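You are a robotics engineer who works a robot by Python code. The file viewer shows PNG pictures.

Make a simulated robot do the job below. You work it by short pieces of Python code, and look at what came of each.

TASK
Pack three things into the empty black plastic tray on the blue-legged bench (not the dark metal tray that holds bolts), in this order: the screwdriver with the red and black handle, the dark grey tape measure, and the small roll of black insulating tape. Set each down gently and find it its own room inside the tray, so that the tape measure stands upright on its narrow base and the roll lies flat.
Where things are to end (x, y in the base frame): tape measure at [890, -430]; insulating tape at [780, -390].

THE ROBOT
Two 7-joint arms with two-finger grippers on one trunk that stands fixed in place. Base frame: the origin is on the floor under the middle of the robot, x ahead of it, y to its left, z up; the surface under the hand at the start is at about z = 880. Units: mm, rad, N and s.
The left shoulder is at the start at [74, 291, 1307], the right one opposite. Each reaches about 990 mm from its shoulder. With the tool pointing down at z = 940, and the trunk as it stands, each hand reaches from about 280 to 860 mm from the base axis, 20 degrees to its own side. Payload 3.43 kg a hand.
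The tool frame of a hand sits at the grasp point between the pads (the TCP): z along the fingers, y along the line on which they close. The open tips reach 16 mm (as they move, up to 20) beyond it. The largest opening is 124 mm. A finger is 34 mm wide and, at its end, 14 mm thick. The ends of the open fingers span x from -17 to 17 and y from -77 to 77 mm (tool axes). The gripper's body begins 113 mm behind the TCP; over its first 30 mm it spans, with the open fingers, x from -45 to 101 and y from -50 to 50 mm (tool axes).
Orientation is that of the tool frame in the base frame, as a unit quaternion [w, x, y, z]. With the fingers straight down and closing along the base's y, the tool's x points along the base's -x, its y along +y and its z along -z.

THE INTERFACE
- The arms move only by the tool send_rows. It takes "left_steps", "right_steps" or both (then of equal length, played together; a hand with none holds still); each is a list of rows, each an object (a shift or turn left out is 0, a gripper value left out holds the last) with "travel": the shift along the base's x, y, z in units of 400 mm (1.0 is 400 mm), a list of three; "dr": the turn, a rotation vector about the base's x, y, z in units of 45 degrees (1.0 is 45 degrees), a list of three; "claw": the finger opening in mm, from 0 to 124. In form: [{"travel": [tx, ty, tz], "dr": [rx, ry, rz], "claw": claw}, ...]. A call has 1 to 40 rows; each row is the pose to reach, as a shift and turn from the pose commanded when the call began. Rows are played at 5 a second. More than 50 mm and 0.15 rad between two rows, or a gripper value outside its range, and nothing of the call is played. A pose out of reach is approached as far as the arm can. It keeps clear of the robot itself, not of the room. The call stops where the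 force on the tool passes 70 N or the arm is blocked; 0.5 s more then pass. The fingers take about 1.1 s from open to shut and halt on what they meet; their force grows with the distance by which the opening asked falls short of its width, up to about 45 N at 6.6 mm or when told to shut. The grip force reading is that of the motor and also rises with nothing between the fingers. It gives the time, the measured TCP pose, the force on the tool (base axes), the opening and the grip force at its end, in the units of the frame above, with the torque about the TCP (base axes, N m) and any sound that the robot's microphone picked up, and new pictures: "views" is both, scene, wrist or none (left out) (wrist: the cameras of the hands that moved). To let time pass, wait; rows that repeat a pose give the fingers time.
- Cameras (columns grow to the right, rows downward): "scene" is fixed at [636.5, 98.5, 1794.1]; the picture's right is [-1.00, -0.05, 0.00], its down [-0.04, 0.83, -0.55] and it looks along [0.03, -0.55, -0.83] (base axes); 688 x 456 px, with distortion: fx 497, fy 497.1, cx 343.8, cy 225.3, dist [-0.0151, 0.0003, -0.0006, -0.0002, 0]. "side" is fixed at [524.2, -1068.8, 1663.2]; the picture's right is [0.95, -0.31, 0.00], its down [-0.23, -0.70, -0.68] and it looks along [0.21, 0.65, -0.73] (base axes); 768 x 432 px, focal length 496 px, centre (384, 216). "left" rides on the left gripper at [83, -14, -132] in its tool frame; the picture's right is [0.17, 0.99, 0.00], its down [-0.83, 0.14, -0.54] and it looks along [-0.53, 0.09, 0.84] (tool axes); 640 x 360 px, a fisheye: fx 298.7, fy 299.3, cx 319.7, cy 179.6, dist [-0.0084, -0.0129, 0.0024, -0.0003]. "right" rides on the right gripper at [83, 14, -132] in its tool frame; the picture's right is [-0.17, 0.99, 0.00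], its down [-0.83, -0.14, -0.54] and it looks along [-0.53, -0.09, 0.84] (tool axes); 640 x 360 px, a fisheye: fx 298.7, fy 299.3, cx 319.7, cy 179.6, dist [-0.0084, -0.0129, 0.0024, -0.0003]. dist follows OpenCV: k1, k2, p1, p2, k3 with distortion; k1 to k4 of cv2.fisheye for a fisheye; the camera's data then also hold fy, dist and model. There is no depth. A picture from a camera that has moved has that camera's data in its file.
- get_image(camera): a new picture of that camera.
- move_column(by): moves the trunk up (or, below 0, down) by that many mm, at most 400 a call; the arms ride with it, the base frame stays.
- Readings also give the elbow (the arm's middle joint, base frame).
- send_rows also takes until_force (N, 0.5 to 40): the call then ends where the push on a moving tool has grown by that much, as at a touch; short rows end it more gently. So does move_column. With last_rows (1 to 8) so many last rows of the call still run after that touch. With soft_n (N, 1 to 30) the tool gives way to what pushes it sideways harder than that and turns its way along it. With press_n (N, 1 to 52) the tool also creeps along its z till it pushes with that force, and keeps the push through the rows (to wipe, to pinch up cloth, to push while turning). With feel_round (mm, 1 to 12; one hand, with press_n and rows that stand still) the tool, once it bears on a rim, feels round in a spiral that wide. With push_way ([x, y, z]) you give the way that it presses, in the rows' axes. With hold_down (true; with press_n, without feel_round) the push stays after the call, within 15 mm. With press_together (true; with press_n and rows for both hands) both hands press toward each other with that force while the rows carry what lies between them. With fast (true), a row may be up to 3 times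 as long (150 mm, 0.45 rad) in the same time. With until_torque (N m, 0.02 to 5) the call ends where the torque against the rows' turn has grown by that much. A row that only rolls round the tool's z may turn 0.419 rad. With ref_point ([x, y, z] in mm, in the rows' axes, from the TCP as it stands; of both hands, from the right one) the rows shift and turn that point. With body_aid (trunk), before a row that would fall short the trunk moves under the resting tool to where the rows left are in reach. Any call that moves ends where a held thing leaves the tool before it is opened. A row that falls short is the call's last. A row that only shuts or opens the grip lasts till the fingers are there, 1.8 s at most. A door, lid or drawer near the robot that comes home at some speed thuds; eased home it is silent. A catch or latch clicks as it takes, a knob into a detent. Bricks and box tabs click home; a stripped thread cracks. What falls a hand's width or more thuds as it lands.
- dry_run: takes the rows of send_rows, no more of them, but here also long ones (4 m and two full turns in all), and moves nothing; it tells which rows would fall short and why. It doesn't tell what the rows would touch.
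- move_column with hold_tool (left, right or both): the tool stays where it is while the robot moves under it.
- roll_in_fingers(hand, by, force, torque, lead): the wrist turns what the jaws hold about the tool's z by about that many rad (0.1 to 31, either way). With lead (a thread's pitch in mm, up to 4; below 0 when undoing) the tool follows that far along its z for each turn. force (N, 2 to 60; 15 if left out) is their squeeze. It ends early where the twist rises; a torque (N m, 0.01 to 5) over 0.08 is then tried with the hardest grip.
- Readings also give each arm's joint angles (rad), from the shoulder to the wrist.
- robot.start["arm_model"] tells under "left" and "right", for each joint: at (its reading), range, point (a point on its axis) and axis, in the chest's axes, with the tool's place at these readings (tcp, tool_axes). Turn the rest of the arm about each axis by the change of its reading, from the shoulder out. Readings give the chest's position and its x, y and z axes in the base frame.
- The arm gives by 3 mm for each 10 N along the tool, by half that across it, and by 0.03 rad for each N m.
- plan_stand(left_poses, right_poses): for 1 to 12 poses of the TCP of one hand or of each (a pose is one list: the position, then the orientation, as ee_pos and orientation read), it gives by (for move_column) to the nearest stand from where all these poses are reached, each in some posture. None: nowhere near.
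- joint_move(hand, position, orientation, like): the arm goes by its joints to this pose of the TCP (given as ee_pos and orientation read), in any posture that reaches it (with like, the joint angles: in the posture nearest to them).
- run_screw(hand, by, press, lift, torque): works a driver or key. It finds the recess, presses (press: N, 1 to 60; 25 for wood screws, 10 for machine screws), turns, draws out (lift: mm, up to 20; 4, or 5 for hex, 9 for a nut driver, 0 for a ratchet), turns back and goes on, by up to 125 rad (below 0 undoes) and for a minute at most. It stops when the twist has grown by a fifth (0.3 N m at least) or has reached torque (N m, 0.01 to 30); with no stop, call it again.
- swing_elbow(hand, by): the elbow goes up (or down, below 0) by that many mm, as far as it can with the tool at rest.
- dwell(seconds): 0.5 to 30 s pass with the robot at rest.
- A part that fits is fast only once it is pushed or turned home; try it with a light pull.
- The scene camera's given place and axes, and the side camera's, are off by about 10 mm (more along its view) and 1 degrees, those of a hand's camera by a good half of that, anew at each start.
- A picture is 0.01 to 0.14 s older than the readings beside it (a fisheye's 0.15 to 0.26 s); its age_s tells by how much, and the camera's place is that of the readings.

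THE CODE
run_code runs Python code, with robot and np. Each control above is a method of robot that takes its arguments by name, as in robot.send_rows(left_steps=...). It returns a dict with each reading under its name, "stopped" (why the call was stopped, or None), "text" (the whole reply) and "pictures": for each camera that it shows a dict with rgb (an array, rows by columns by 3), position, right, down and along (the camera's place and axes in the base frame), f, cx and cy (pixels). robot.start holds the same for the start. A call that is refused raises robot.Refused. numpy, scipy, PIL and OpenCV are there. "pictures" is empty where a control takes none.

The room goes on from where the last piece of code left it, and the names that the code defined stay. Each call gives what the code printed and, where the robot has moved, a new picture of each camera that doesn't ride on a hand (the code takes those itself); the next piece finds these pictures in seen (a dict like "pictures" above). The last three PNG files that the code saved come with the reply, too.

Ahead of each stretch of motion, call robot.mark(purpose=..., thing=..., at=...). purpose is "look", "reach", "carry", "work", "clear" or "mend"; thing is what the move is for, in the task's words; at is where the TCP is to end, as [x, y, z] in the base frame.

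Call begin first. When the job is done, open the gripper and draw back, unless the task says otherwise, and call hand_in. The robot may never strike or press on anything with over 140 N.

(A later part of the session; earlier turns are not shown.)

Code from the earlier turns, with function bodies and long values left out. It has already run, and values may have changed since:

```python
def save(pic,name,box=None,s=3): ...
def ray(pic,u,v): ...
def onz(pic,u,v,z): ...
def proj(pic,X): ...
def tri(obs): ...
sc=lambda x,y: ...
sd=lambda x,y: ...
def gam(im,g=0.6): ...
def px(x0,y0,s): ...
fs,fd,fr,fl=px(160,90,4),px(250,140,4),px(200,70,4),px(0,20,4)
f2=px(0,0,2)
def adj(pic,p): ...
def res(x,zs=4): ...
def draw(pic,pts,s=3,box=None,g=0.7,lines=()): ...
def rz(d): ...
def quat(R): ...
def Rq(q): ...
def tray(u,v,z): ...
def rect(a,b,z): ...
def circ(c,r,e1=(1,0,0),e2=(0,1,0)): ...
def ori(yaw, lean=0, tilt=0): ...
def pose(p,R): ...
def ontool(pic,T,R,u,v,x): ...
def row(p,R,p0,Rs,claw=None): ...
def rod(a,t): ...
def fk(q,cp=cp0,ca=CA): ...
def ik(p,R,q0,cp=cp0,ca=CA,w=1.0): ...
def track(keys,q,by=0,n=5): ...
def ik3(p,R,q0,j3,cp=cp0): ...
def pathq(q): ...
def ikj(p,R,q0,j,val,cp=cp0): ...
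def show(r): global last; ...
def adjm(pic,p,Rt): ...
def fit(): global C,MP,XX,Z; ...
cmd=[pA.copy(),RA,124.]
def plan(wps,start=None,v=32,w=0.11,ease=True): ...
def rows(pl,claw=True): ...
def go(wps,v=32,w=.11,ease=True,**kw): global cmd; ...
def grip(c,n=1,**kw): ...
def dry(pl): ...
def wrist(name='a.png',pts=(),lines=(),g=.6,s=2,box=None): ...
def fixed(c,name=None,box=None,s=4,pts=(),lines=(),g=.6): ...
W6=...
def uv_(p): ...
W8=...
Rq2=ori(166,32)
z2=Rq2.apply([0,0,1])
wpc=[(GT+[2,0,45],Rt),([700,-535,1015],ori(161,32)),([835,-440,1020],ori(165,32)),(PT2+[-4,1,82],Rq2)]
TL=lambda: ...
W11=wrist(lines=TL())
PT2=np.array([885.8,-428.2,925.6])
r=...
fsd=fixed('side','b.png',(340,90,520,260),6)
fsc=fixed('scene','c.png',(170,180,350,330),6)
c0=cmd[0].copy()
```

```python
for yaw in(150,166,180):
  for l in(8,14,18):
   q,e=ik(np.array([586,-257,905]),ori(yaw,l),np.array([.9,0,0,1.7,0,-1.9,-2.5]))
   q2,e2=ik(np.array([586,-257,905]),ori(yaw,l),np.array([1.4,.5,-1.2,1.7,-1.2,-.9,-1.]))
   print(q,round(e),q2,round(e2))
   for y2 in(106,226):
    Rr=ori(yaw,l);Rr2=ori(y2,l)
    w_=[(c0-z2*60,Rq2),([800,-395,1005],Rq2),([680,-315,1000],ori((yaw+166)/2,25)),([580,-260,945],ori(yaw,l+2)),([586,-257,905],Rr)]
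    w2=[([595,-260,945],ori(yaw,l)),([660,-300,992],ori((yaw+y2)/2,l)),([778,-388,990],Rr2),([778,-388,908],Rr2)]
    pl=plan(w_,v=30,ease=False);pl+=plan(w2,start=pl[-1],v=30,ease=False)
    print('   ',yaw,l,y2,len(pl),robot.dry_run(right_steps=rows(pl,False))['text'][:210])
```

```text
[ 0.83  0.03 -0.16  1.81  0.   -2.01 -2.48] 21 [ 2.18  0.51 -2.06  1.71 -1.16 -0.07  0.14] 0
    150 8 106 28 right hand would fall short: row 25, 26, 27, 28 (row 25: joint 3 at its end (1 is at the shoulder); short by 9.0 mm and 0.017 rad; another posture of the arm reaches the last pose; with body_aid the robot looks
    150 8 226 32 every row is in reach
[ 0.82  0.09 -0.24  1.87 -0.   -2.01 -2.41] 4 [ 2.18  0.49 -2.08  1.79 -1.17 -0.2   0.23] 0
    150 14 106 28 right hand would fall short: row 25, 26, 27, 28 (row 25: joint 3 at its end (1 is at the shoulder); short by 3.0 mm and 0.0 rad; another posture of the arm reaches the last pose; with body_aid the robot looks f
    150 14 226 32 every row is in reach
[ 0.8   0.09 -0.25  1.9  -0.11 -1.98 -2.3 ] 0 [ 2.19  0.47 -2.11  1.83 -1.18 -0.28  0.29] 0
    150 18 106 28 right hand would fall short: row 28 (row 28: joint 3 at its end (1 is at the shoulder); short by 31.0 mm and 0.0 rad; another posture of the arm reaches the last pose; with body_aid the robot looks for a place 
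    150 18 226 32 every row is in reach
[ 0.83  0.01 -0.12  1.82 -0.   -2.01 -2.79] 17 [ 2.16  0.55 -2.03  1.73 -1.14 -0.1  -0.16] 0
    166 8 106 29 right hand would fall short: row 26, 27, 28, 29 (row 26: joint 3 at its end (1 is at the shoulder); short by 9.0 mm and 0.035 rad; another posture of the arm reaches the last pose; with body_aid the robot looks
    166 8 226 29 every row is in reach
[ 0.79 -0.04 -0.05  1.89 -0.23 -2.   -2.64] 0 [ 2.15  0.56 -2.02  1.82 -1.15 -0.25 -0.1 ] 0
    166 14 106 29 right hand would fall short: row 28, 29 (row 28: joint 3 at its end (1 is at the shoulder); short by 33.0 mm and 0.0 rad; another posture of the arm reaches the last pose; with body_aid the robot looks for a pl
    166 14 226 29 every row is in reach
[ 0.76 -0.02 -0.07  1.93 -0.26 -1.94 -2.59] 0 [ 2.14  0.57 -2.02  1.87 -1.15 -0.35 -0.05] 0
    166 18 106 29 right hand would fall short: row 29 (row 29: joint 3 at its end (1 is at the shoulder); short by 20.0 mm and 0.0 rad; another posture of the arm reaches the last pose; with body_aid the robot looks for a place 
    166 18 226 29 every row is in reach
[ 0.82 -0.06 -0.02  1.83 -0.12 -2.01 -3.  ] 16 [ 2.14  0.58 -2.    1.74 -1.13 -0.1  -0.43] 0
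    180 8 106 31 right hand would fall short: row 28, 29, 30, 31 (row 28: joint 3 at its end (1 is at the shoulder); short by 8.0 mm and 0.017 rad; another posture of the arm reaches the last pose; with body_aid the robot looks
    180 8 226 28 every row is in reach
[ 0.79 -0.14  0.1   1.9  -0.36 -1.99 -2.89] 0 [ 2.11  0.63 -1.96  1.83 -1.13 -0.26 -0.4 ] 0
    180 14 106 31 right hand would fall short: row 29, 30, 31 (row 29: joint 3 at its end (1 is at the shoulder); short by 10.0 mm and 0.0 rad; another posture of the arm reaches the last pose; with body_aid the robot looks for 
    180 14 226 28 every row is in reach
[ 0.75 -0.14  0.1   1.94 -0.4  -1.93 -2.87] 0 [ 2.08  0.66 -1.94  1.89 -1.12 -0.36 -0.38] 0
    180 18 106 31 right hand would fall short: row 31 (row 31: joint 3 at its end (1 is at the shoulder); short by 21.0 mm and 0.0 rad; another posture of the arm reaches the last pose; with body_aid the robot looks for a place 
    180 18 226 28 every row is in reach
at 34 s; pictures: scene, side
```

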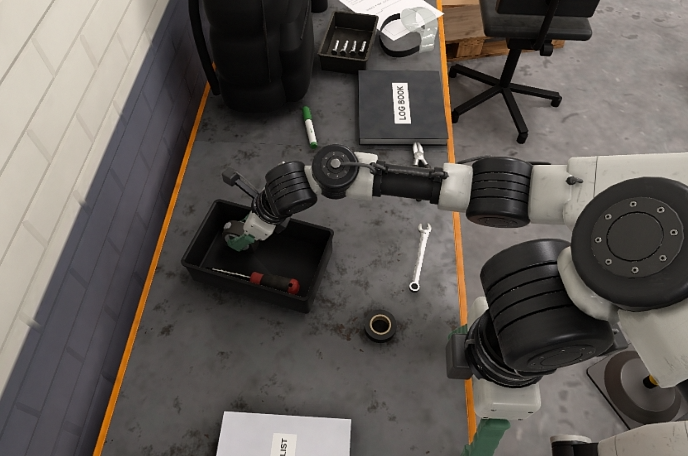

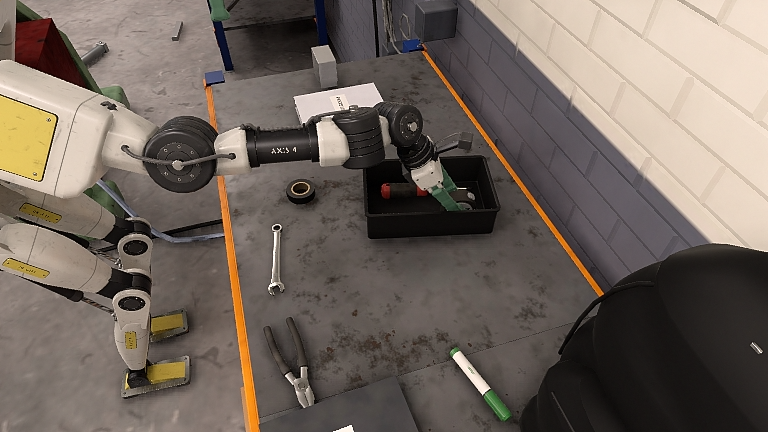

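```python
Rr=ori(188,10);Rr2=ori(230,10);GR=np.array([591.3,-257.6,903]);HR=GR+[-5,-1,45];PR=np.array([779.5,-390.5,907])
wp=[(c0-z2*62,Rq2,45),([800,-395,1005],ori(168,30),60),([680,-315,998],ori(178,22),84),([592,-263,968],ori(187,12),86),(HR,Rr,86)]
wr=[(GR+[3,0,45],Rr),([660,-300,995],ori(203,10)),([765,-381,997],ori(227,10)),(PR+[0,0,78],Rr2)]
pl=plan(wp,start=[cmd[0],cmd[1],44]);n1=len(pl);pl+=[(GR,Rr,0)];pl+=plan(wr,start=pl[-1])+[(PR+[0,0,40],Rr2,0),(PR-[0,0,4],Rr2,0)]
t_=robot.dry_run(right_steps=rows(pl,False))['text'];t2=robot.dry_run(right_steps=rows(pl[:n1],False))['text'];print(n1,len(pl),t_,t2)
if t_.startswith('every') and t2.startswith('every'):
    robot.mark(purpose='clear',thing='dark grey tape measure',at=c0.tolist())
    r=grip(44)
    if np.linalg.norm(r['right_contact_force'])<5:
        robot.mark(purpose='reach',thing='small roll of black insulating tape',at=GR.tolist())
        r=go(wp)
    RL=lambda c:[circ([c[0],c[1],z],30) for z in(c[2],c[2]-19)]
    W13=wrist(lines=RL([592,-257.3,900]),pts=[[592,-257.3,900]]);fsd=fixed('side','b.png',(250,110,520,260),4,lines=RL([592,-257.3,900]));fsc=fixed('scene','c.png',(170,180,420,360),4)
```

```text
15 29 every row is in reach every row is in reach
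stopped None t 35.1
  right_ee_pos [887.4, -427.7, 926.9]
  right_orientation [0.032, 0.954, -0.117, 0.274]
  right_contact_force [0.8, -0.6, -1.1]
  right_torque [0.0, 0.01, 0.0]
  right_opening 43.8
  right_gripper_force 0.0
  right_joint angles [1.527, 0.293, -0.288, 0.609, -0.522, -1.014, -2.363]
  right_elbow [412.5, -393.7, 1155.3]
  chest position [55.7, 0.8, 1315.7]
  left_ee_pos [511.2, -40.7, 1241.2]
["right joints allow a turn about the tool's z of: [6.283, -2.443]"]
stopped None t 38.7
  right_ee_pos [659.7, -301.4, 991.4]
  right_orientation [0.004, 0.984, 0.001, 0.179]
  right_contact_force [-0.2, 0.3, -0.8]
  right_torque [-0.03, 0.03, -0.02]
  right_opening 84.3
  right_gripper_force 0.0
  right_joint angles [1.018, -0.094, 0.171, 1.81, -0.318, -2.004, -3.004]
  right_elbow [304.5, -260.2, 996.8]
  chest position [55.8, 0.9, 1316.0]
  left_ee_pos [511.3, -40.6, 1241.2]
  err [ 73.4 -42.8  43.4] [  0.27 -10.64  -7.9 ]
['right hand out of reach, approached as far as the arm can: row 11 (row 11: joint 6, 7 at its end (1 is at the shoulder); short by 10.0 mm and 0.017 rad)', "right joints allow a turn about the tool's z of: [2.618, 0.0]"]
at 39 s; pictures: scene, side, a.png, b.png, c.png
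```

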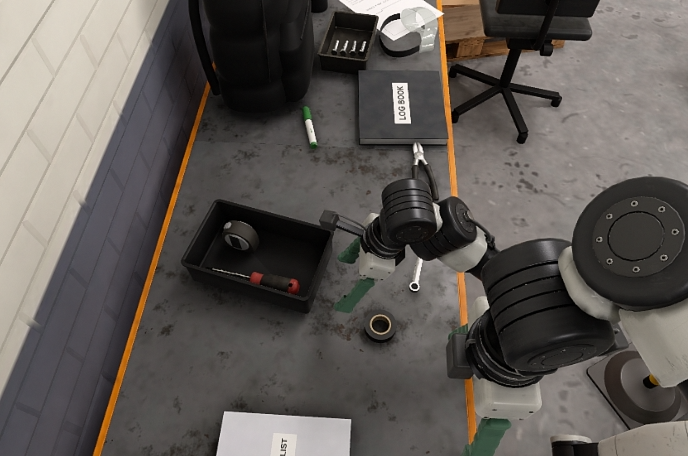

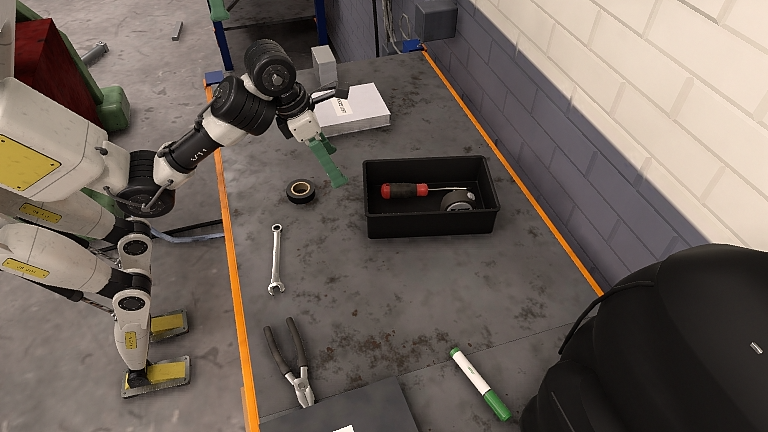

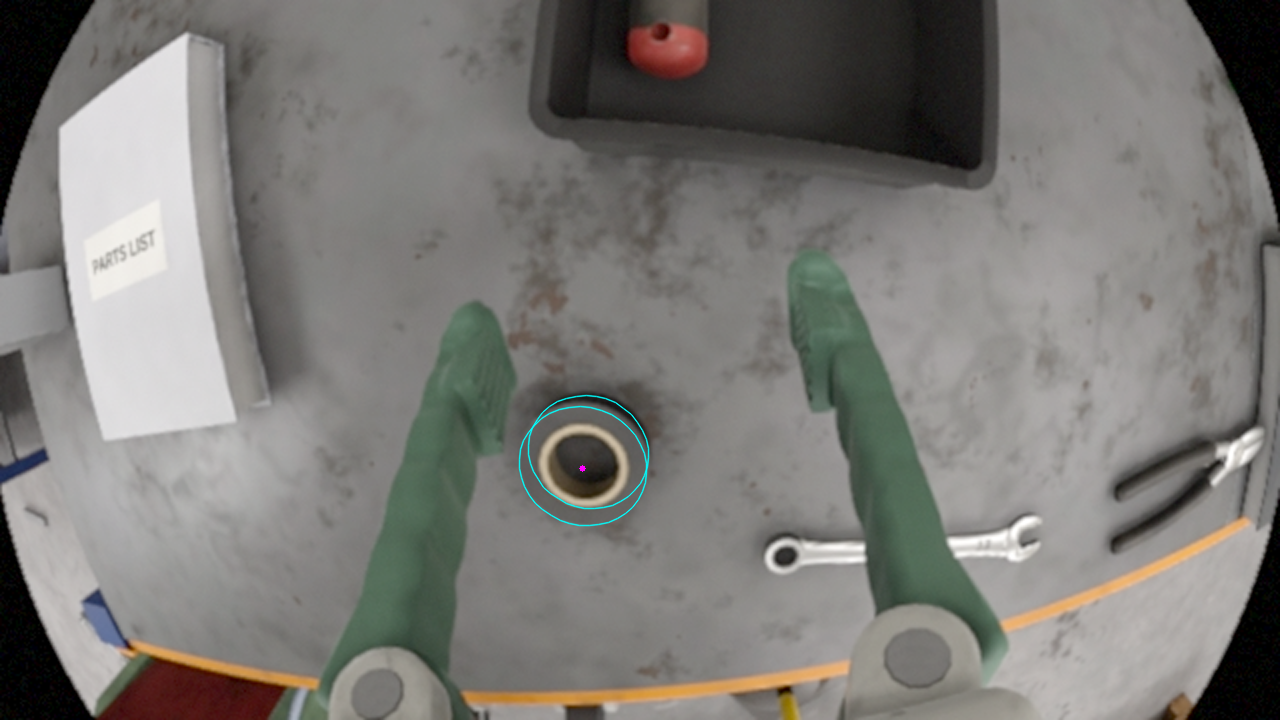

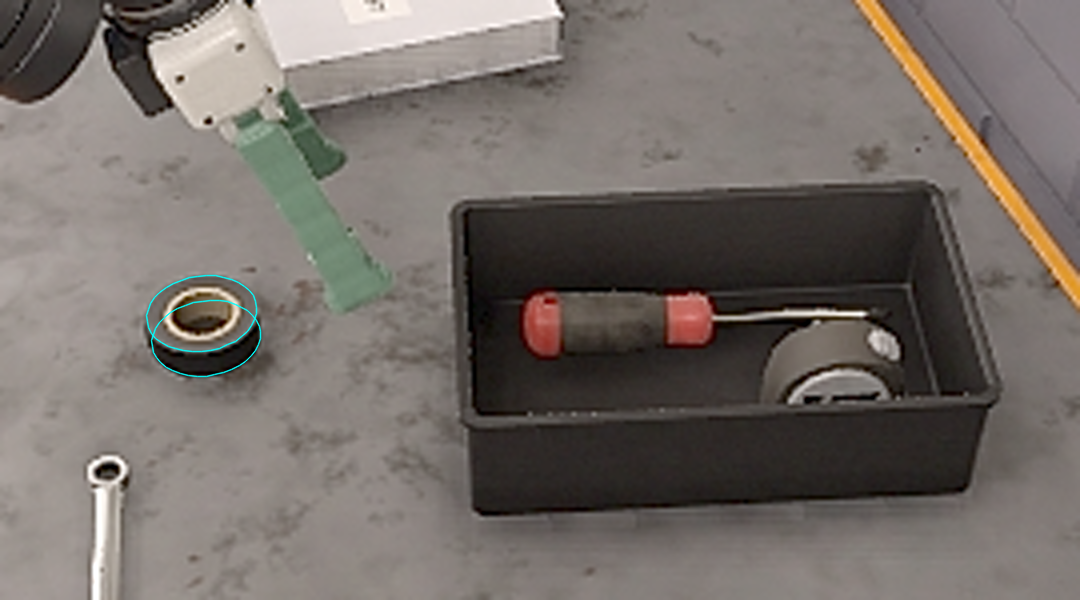

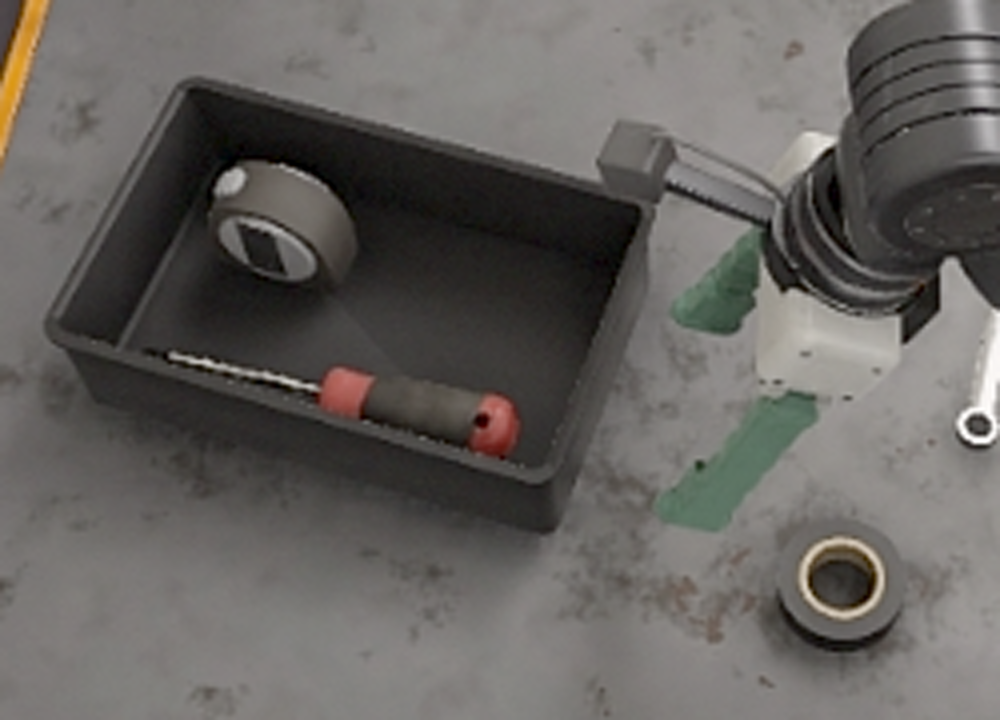

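```python
cmd=[np.array(last['right_ee_pos']),Rq(last['right_orientation']),86.]
print('roll',onz(W13,*f2(582.5,466),900))
l=20
Rr=ori(160,l);Rr2=ori(106,l);RC=np.array([592.8,-257.6,0])
GR=RC+[0,0,905]-1.5*rz(-20).apply([1,0,0]);HR=GR+[2,-1,38];PR=np.array([780,-390.5,909])-1.5*rz(-74).apply([1,0,0])
wp=[([615,-270,972],ori(168,23),86),(HR,ori(160,21),86)]
wr=[(GR+[6,-2,40],ori(160,21)),([655,-295,990],ori(150,25)),([760,-375,992],ori(113,21)),(PR+[0,0,75],Rr2)]
ks=[('now',cmd[0],cmd[1])]+[('a',a[0],a[1]) for a in wp]+[('G',GR,Rr)]+[('c',a[0],a[1]) for a in wr]+[('P',PR,Rr2)]
track(ks,np.array(last['right_joint angles']))
pl=plan(wp,v=26);n1=len(pl);pl+=[(GR,Rr,0)];pl+=plan(wr,start=pl[-1])+[(PR+[0,0,40],Rr2,0),(PR-[0,0,4],Rr2,0)]
dry(pl);dry(pl[:n1])
```

```text
roll [ 593.06 -257.93  900.  ]
   now [ 1.02 -0.12  0.2   1.81 -0.38 -2.01 -2.97] 0.0 [ 304. -254.  999.]
   a [ 0.87 -0.01 -0.05  1.97 -0.23 -2.   -2.68] 0.0 0.07 [ 255. -284.  965.]
   a [ 0.82  0.06 -0.18  1.98 -0.15 -2.   -2.5 ] 0.0 0.04 [ 238. -308.  957.]
   G [ 0.77  0.04 -0.15  1.93 -0.23 -1.92 -2.44] 0.0 0.02 [ 219. -302.  949.]
   c [ 0.83  0.05 -0.18  1.96 -0.15 -2.   -2.5 ] 0.0 0.02 [ 242. -306.  959.]
   c [ 1.    0.11 -0.18  1.83 -0.19 -2.   -2.32] 0.0 0.04 [ 297. -326.  993.]
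   c [ 1.38  0.16 -0.2   1.13 -0.26 -1.9  -1.72] 0.0 0.18 [ 396. -346. 1100.]
   c [ 1.53  0.15 -0.11  0.82 -0.71 -1.82 -1.23] 0.0 0.19 [ 423. -345. 1151.]
   P [ 1.56  0.19 -0.29  0.59 -0.86 -1.55 -1.  ] 0.0 0.12 [ 426. -355. 1161.]
right hand would fall short: row 10, 11 (row 10: joint 6 at its end (1 is at the shoulder); short by 14.0 mm and 0.017 rad; another posture of the arm reaches the last pose; with body_aid the robot looks for a place from which the rows are in reach)
every row is in reach
at 39 s; pictures: scene, side
```

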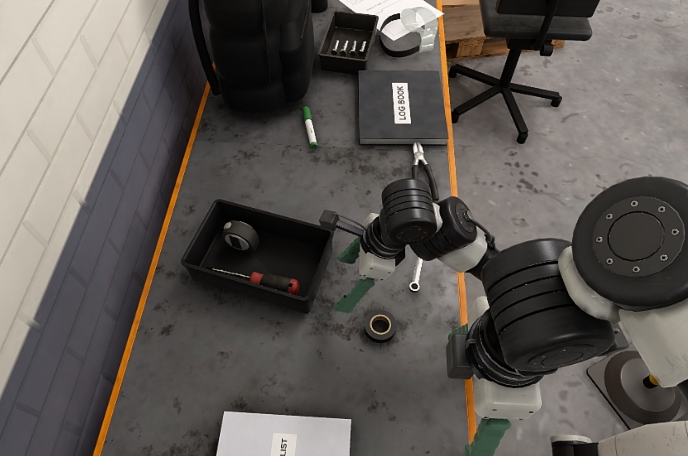

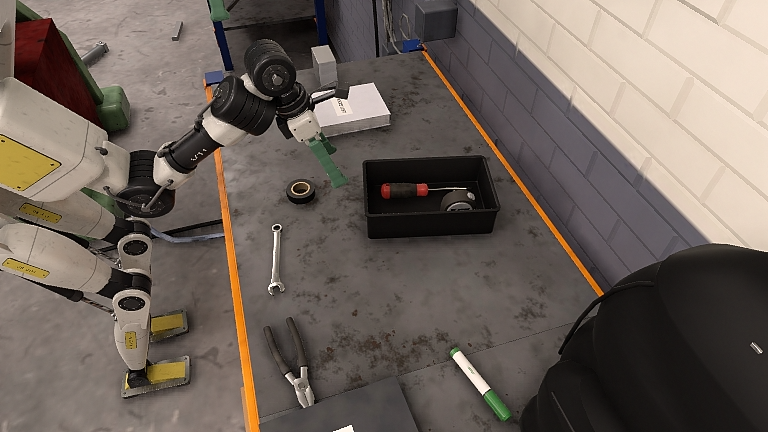

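```python
HR=GR+[0,0,34]
wp=[([618,-272,972],ori(168,27),86),(HR,ori(160,23),86)]
wr=[(GR+[6,-2,40],ori(160,25)),([655,-295,995],ori(154,31)),([760,-375,995],ori(117,24)),(PR+[0,0,75],Rr2)]
ks=[('now',cmd[0],cmd[1])]+[('a',a[0],a[1]) for a in wp]+[('G',GR,Rr)]+[('c',a[0],a[1]) for a in wr]+[('P',PR,Rr2)]
track(ks,np.array(last['right_joint angles']))
pl=plan(wp,v=26);n1=len(pl);pl+=[(GR,Rr,0)];pl+=plan(wr,start=pl[-1])+[(PR+[0,0,40],Rr2,0),(PR-[0,0,4],Rr2,0)]
t_=robot.dry_run(right_steps=rows(pl,False))['text'];print(t_)
if t_.startswith('every'):
    robot.mark(purpose='reach',thing='small roll of black insulating tape',at=GR.tolist())
    r=go(wp,v=26)
    W14=wrist(lines=RL(RC+[0,0,900]),pts=[RC+[0,0,900]]);fsd=fixed('side','b.png',(230,110,380,230),6,lines=RL(RC+[0,0,900]))
```

```text
now [ 1.02 -0.12  0.2   1.81 -0.38 -2.01 -2.97] 0.0 [ 304. -254.  999.]
   a [ 0.83  0.   -0.06  2.   -0.28 -1.93 -2.63] 0.0 0.1 [ 244. -290.  960.]
   a [ 0.8   0.08 -0.21  2.   -0.17 -1.97 -2.45] 0.0 0.04 [ 229. -315.  954.]
   G [ 0.77  0.04 -0.15  1.93 -0.23 -1.92 -2.44] 0.0 0.01 [ 219. -302.  949.]
   c [ 0.8   0.09 -0.21  2.   -0.19 -1.95 -2.43] 0.0 0.02 [ 231. -319.  955.]
   c [ 0.95  0.13 -0.19  1.9  -0.27 -1.93 -2.3 ] 0.0 0.03 [ 282. -337.  984.]
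   c [ 1.36  0.18 -0.23  1.19 -0.28 -1.89 -1.75] 0.0 0.18 [ 390. -351. 1093.]
   c [ 1.53  0.15 -0.11  0.82 -0.71 -1.82 -1.23] 0.0 0.22 [ 423. -345. 1151.]
   P [ 1.56  0.19 -0.29  0.59 -0.86 -1.55 -1.  ] 0.0 0.12 [ 426. -355. 1161.]
every row is in reach
stopped None t 40.4
  right_ee_pos [589.9, -256.3, 941.4]
  right_orientation [0.033, 0.965, -0.171, 0.194]
  right_contact_force [0.0, -0.7, 0.1]
  right_torque [-0.01, 0.01, 0.04]
  right_opening 84.3
  right_gripper_force 0.0
  right_joint angles [0.789, 0.019, -0.131, 1.998, -0.297, -1.979, -2.409]
  right_elbow [226.4, -293.3, 954.4]
  chest position [55.7, 0.8, 1316.0]
  left_ee_pos [511.2, -40.7, 1241.3]
  err [-1.49  0.79  2.4 ] [ 0.24  0.22 -0.07]
["right joints allow a turn about the tool's z of: [1.92, -0.698]"]
at 40 s; pictures: scene, side, a.png, b.png
```

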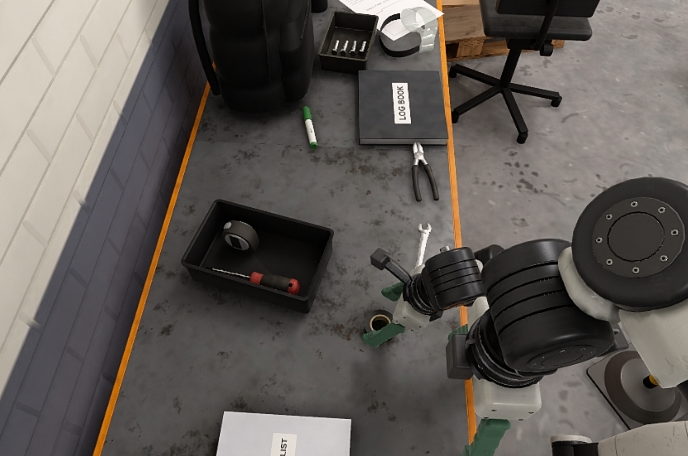

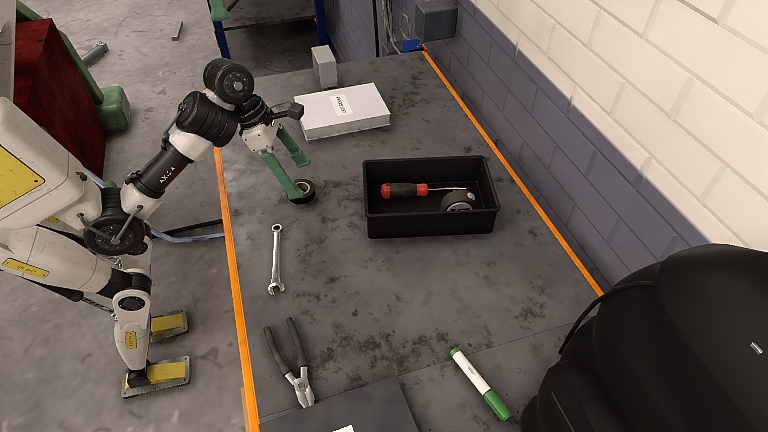

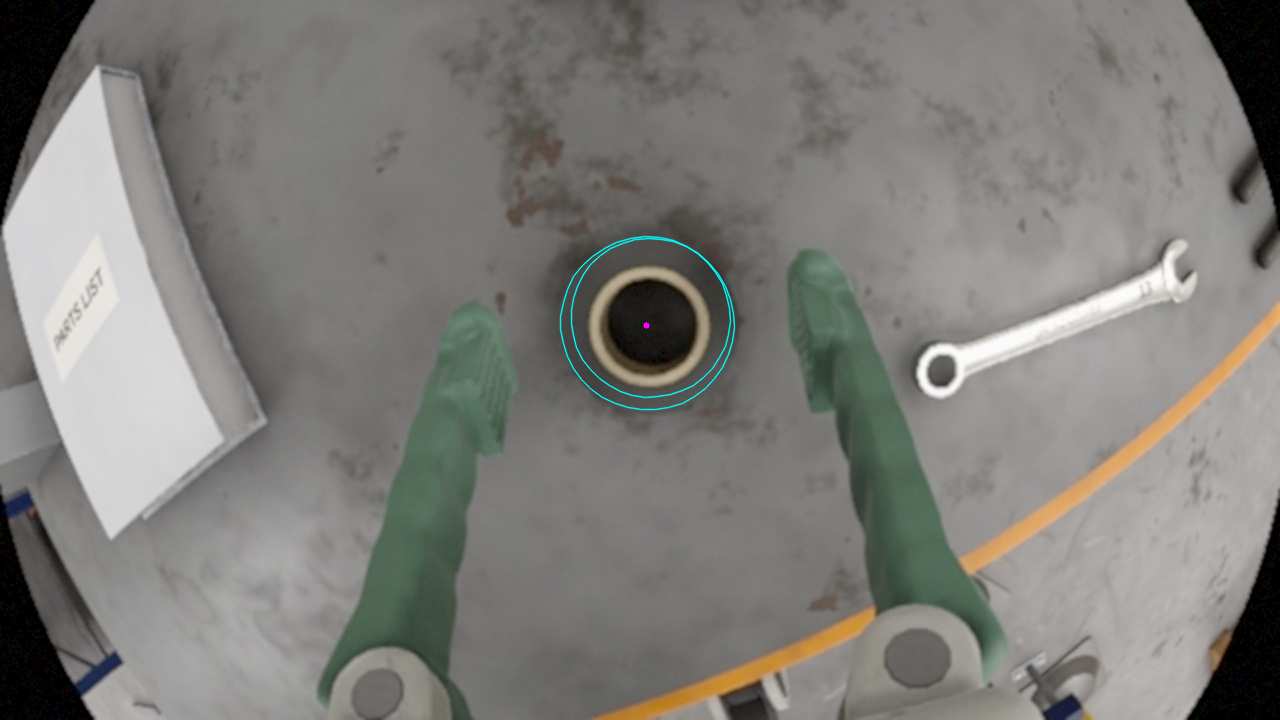

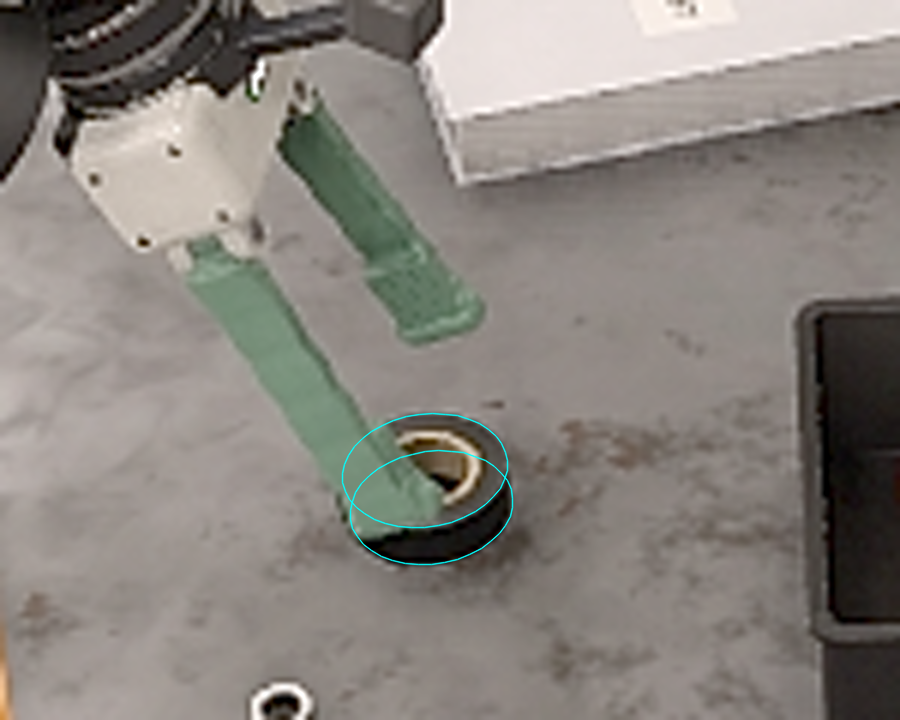

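```python
cmd[0]=np.array(last['right_ee_pos'])
GR=np.array([591,-258,904.5])
r=go([(GR,Rr)],v=6,ease=False,until_force=4)
W15=wrist('c.png',lines=RL(RC+[0,0,900]),pts=[RC+[0,0,900]])
im=W15['rgb'].astype(int);u0=proj(W15,RC+[0,0,900])[0]
yy,xx=np.mgrid[:360,:640];m=(im[...,0]-im[...,2]>25)&(im[...,0]>110)&(np.hypot(xx-u0[0],yy-u0[1])<55)
cc=onz(W15,xx[m].mean(),yy[m].mean(),900);print(m.sum(),cc)
if abs(r['right_ee_pos'][2]-904.5)<2 and np.linalg.norm(cc[:2]-RC[:2])<5:
    r=grip(51);SR=r
    W16=wrist(lines=RL(RC+[0,0,900]),pts=[RC+[0,0,900]]);fsd=fixed('side','b.png',(230,110,380,230),6)
```

```text
stopped None t 42.2
  right_ee_pos [591.9, -257.7, 903.8]
  right_orientation [0.029, 0.97, -0.171, 0.172]
  right_contact_force [-0.3, 0.7, 0.3]
  right_torque [-0.02, -0.01, -0.04]
  right_opening 84.3
  right_gripper_force 0.0
  right_joint angles [0.761, 0.017, -0.115, 1.927, -0.297, -1.92, -2.416]
  right_elbow [218.4, -296.2, 948.8]
  chest position [55.7, 0.8, 1316.0]
  left_ee_pos [511.3, -40.6, 1241.3]
  err [ 0.9  0.3 -0.7] [ 0.11 -0.13  0.03]
["right joints allow a turn about the tool's z of: [2.094, -0.698]"]
890 [ 594.44 -258.44  900.  ]
stopped None t 43.2
  right_ee_pos [591.8, -257.8, 903.9]
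  right_orientation [0.029, 0.97, -0.171, 0.172]
  right_contact_force [0.6, -0.5, 0.4]
  right_torque [-0.02, 0.01, -0.05]
  right_opening 60.2
  right_gripper_force 37.6
  right_joint angles [0.761, 0.017, -0.115, 1.927, -0.297, -1.92, -2.416]
  right_elbow [218.4, -296.2, 948.8]
  chest position [55.7, 0.8, 1316.0]
  left_ee_pos [511.2, -40.7, 1241.3]
["right joints allow a turn about the tool's z of: [2.094, -0.698]"]
at 43 s; pictures: scene, side, c.png, a.png, b.png
```

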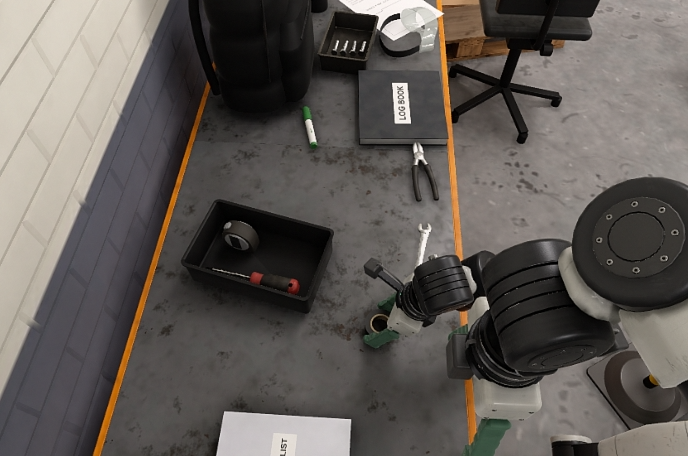

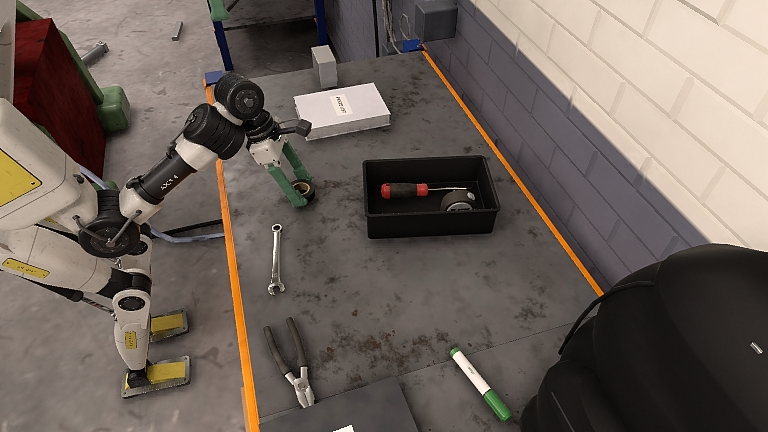

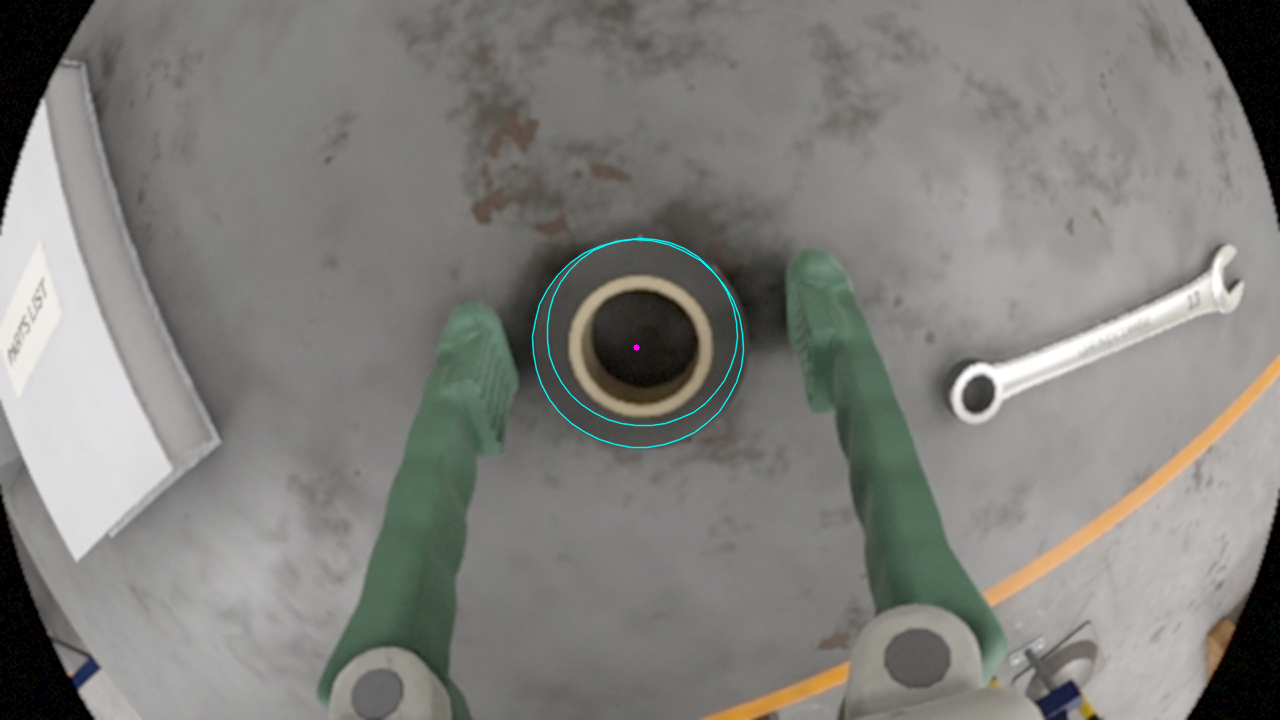

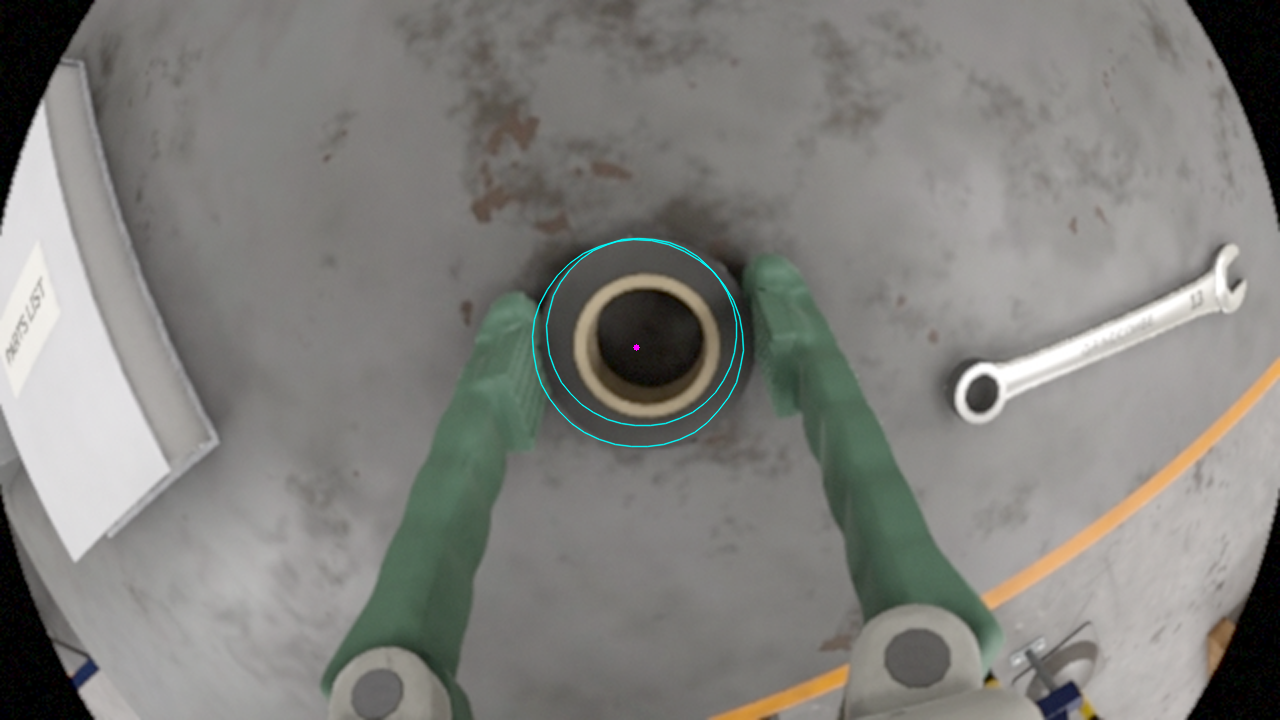

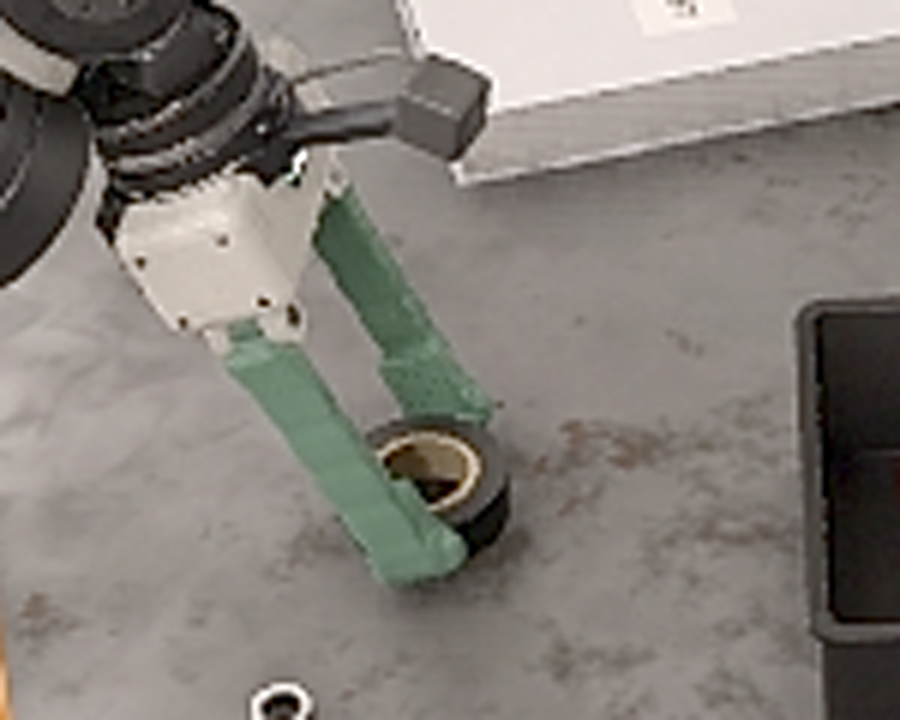

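```python
PR=np.array([779.4,-388.3,908.])
wr=[(GR+[6,-2,40],ori(160,25)),([655,-295,997],ori(154,32)),([758,-373,998],ori(117,25)),(PR+[0,0,72],Rr2)]
pl=plan(wr);t_=robot.dry_run(right_steps=rows(pl+[(PR+[0,0,40],Rr2,0),(PR-[0,0,4],Rr2,0)],False))['text'];print(len(pl),t_)
if t_.startswith('every'):
    robot.mark(purpose='carry',thing='small roll of black insulating tape',at=PR.tolist())
    r=go(wr)
    foot=[[PR+Rr2.apply([x,s*y,10]) for x,y in((-17,30),(17,30),(17,50),(-17,50),(-17,30))] for s in(1,-1)]
    print([uv_(p).round() for f in foot for p in f[:4]])
    W17=wrist(lines=TL());fsd=fixed('side','b.png',(340,90,520,260),6,lines=foot+RL([780,-390,904]));fsc=fixed('scene','c.png',(170,180,350,330),6,lines=foot+RL([780,-390,904]))
```

```text
14 every row is in reach
stopped None t 46.5
  right_ee_pos [780.3, -390.7, 979.9]
  right_orientation [0.101, 0.788, -0.592, 0.136]
  right_contact_force [0.9, -0.4, 0.4]
  right_torque [-0.01, 0.0, -0.01]
  right_opening 60.2
  right_gripper_force 37.6
  right_joint angles [1.463, 0.166, -0.262, 0.939, -0.082, -1.822, -1.752]
  right_elbow [410.9, -346.6, 1126.9]
  chest position [55.6, 0.7, 1316.0]
  left_ee_pos [511.1, -40.8, 1241.3]
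  err [ 0.9 -2.4 -0.1] [0.51 0.04 0.19]
["right joints allow a turn about the tool's z of: [5.934, -2.269]"]
[array([-89., -22., 893.]), array([-73., -50., 904.]), array([-91., -60., 904.]), array([-107.,  -32.,  893.]), array([-37.,   8., 893.]), array([-21., -20., 904.]), array([ -4., -10., 904.]), array([-20.,  18., 893.])]
at 46 s; pictures: scene, side, a.png, b.png, c.png
```

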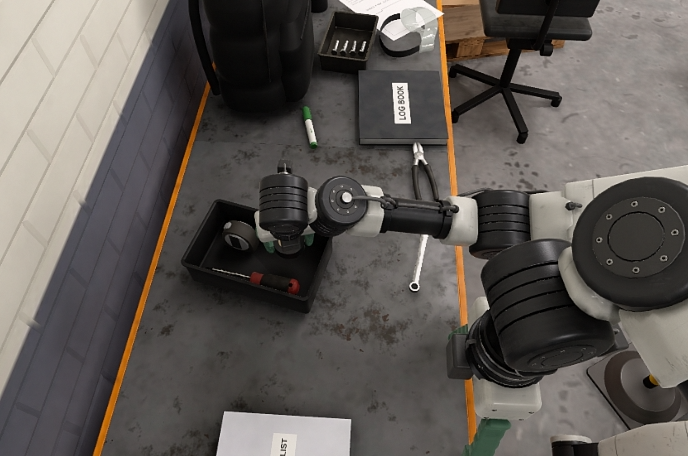

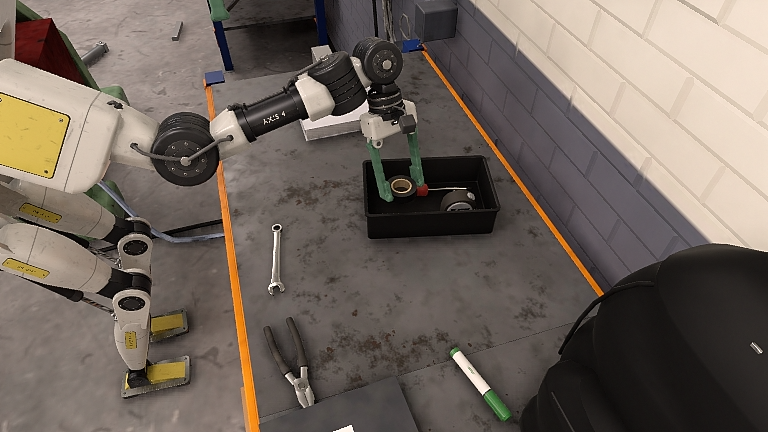

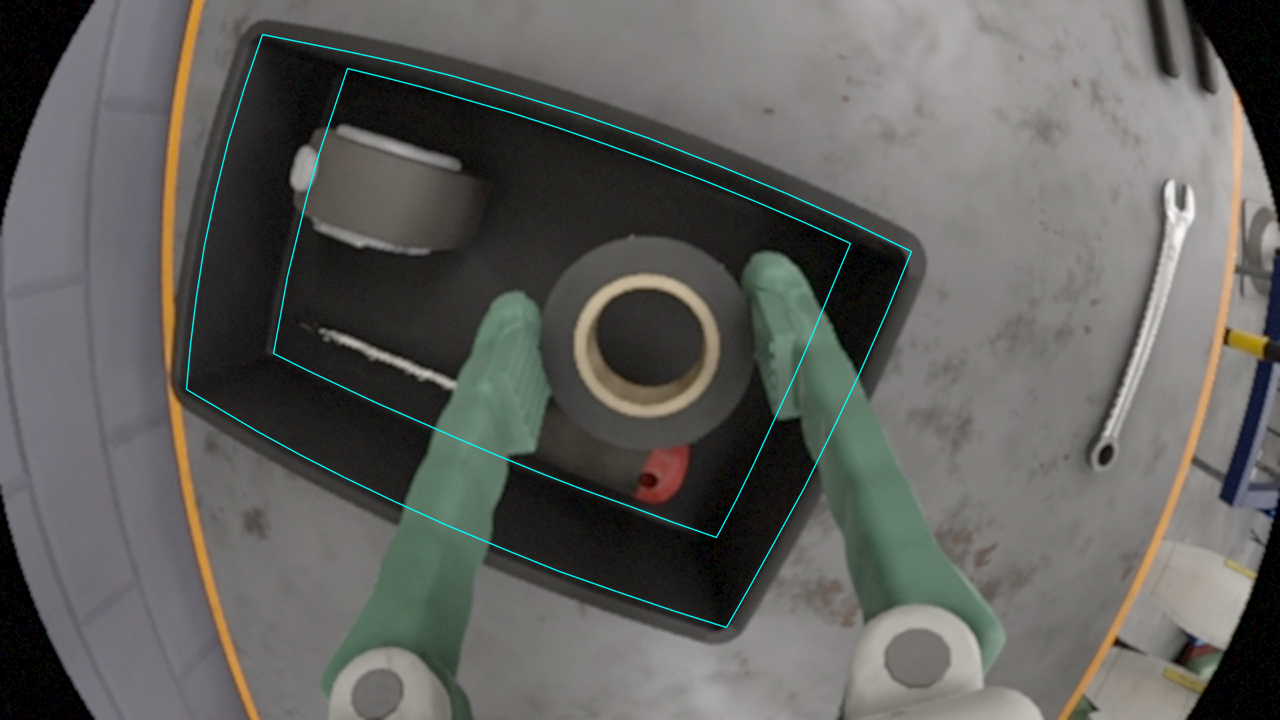

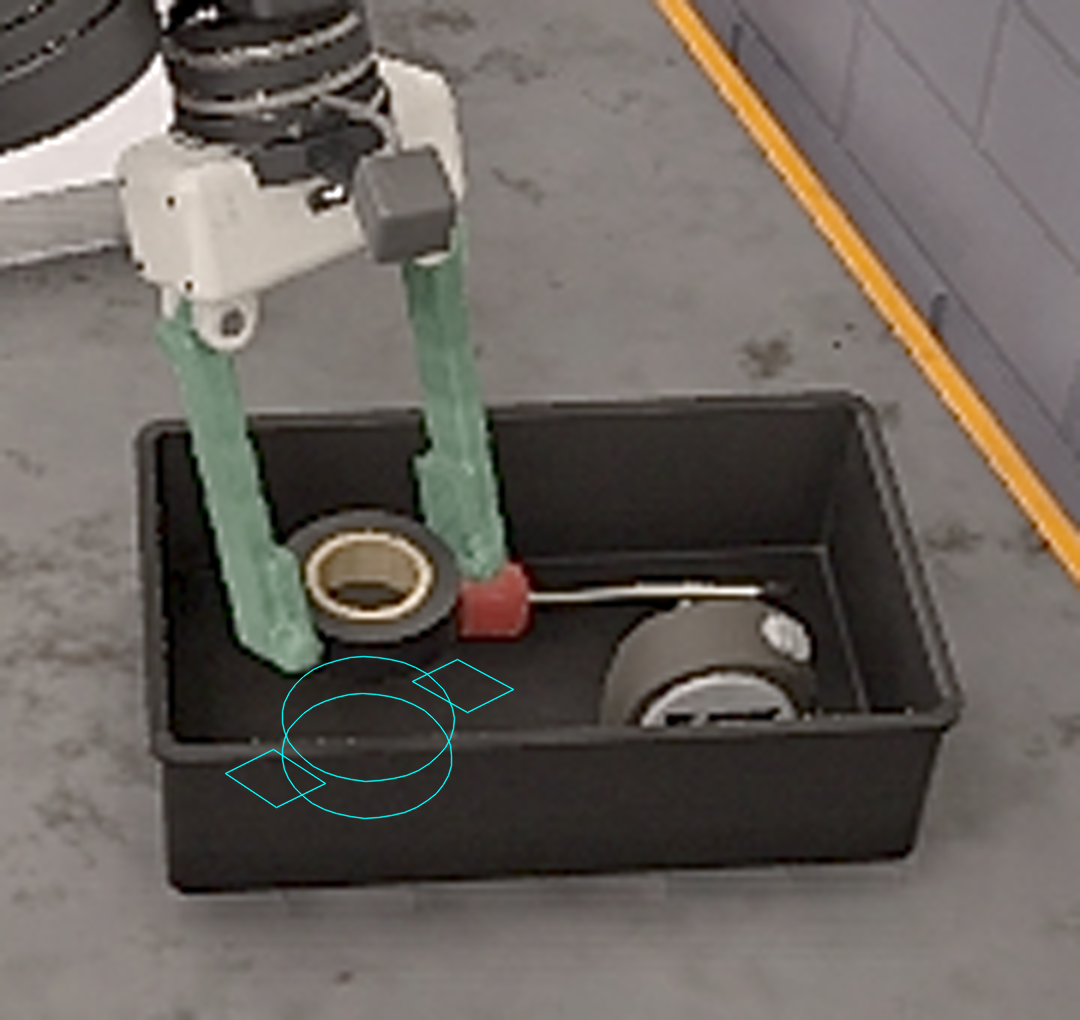

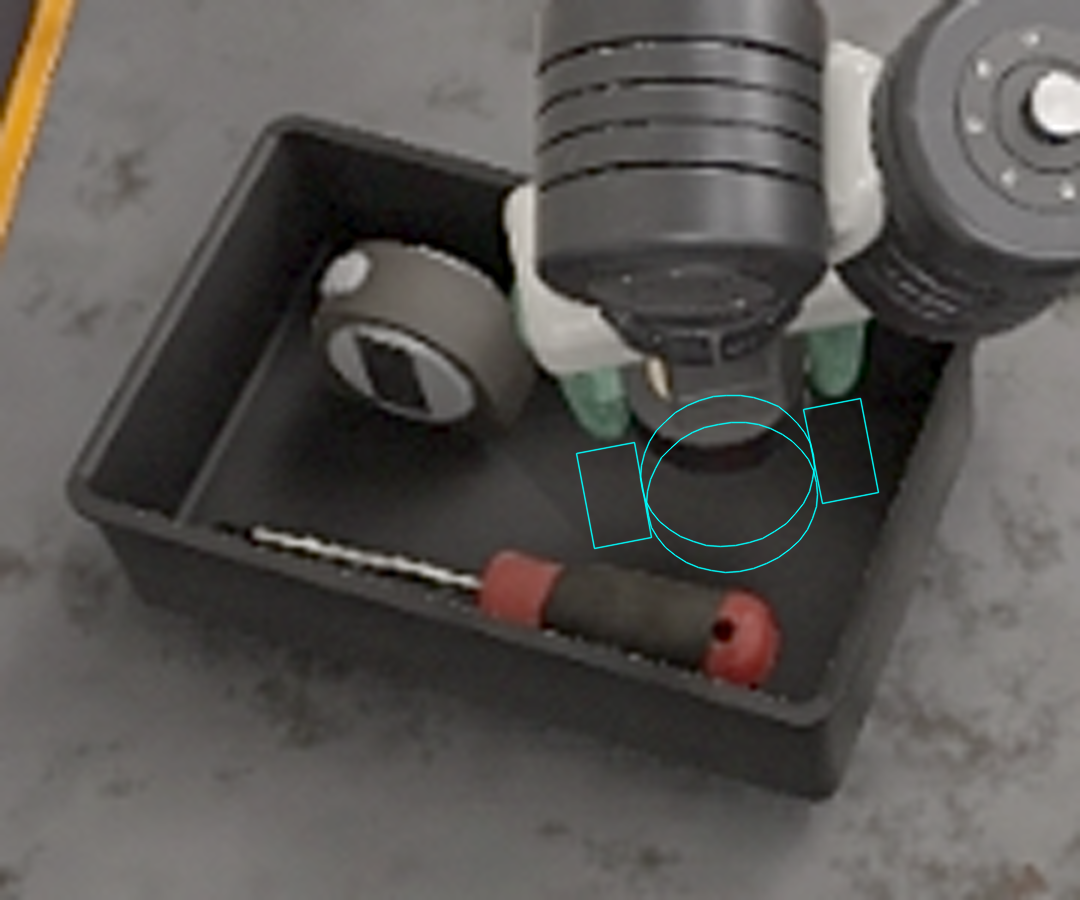

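```python
PR=np.array([779,-387.5,908.])
r=go([(PR+[0,0,10],Rr2)],v=18)
if np.linalg.norm(r['right_contact_force'])<3 and abs(r['right_ee_pos'][2]-918)<3:
    r=go([(PR-[0,0,4],Rr2)],v=2,ease=False,until_force=3)
W18=wrist();fsd=fixed('side','b.png',(340,90,520,260),6)
```

```text
stopped None t 47.9
  right_ee_pos [778.1, -387.7, 916.6]
  right_orientation [0.101, 0.787, -0.593, 0.14]
  right_contact_force [0.5, 0.1, -0.6]
  right_torque [-0.02, 0.01, 0.0]
  right_opening 60.2
  right_gripper_force 38.2
  right_joint angles [1.405, 0.162, -0.284, 0.873, -0.082, -1.696, -1.714]
  right_elbow [397.3, -343.8, 1108.2]
  chest position [55.8, 0.8, 1316.0]
  left_ee_pos [511.4, -40.7, 1241.3]
  err [-0.9 -0.2 -1.4] [ 0.24 -0.35  0.08]
["right joints allow a turn about the tool's z of: [5.934, -2.269]"]
stopped stopped in row 6 (right hand): the force on the tool changed by as much as was asked; the commanded pose now lies on the row's line, as far along as the tool got t 49.7
  right_ee_pos [780.4, -387.8, 908.2]
  right_orientation [0.101, 0.787, -0.593, 0.14]
  right_contact_force [-0.1, 0.0, -0.4]
  right_torque [0.0, 0.03, -0.02]
  right_opening 60.2
  right_gripper_force 38.0
  right_joint angles [1.407, 0.161, -0.29, 0.845, -0.082, -1.674, -1.71]
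  right_elbow [404.2, -342.3, 1108.6]
  chest position [55.6, 0.8, 1316.0]
  left_ee_pos [511.1, -40.6, 1241.2]
-342.3, 1108.6]
right joints allow a turn about the tool's z of: [5.76, -2.269]
trunk travel left (down, up): [-462.0, 129.0]
chest position: [55.6, 0.8, 1316.0]
chest axes: [[0.8947, 0.0, -0.4466], [0.0, 1.0, 0.0], [0.4466, 0.0, 0.8947]]
stopped in row 6 (right hand): the force on the tool changed by as much as was asked; the commanded pose now lies on the row's line, as far along as the tool got
["right joints allow a turn about the tool's z of: [5.76, -2.269]", "stopped in row 6 (right hand): the force on the tool changed by as much as was asked; the commanded pose now lies on the row's line, as far along as the tool got"]
at 50 s; pictures: scene, side, a.png, b.png
```

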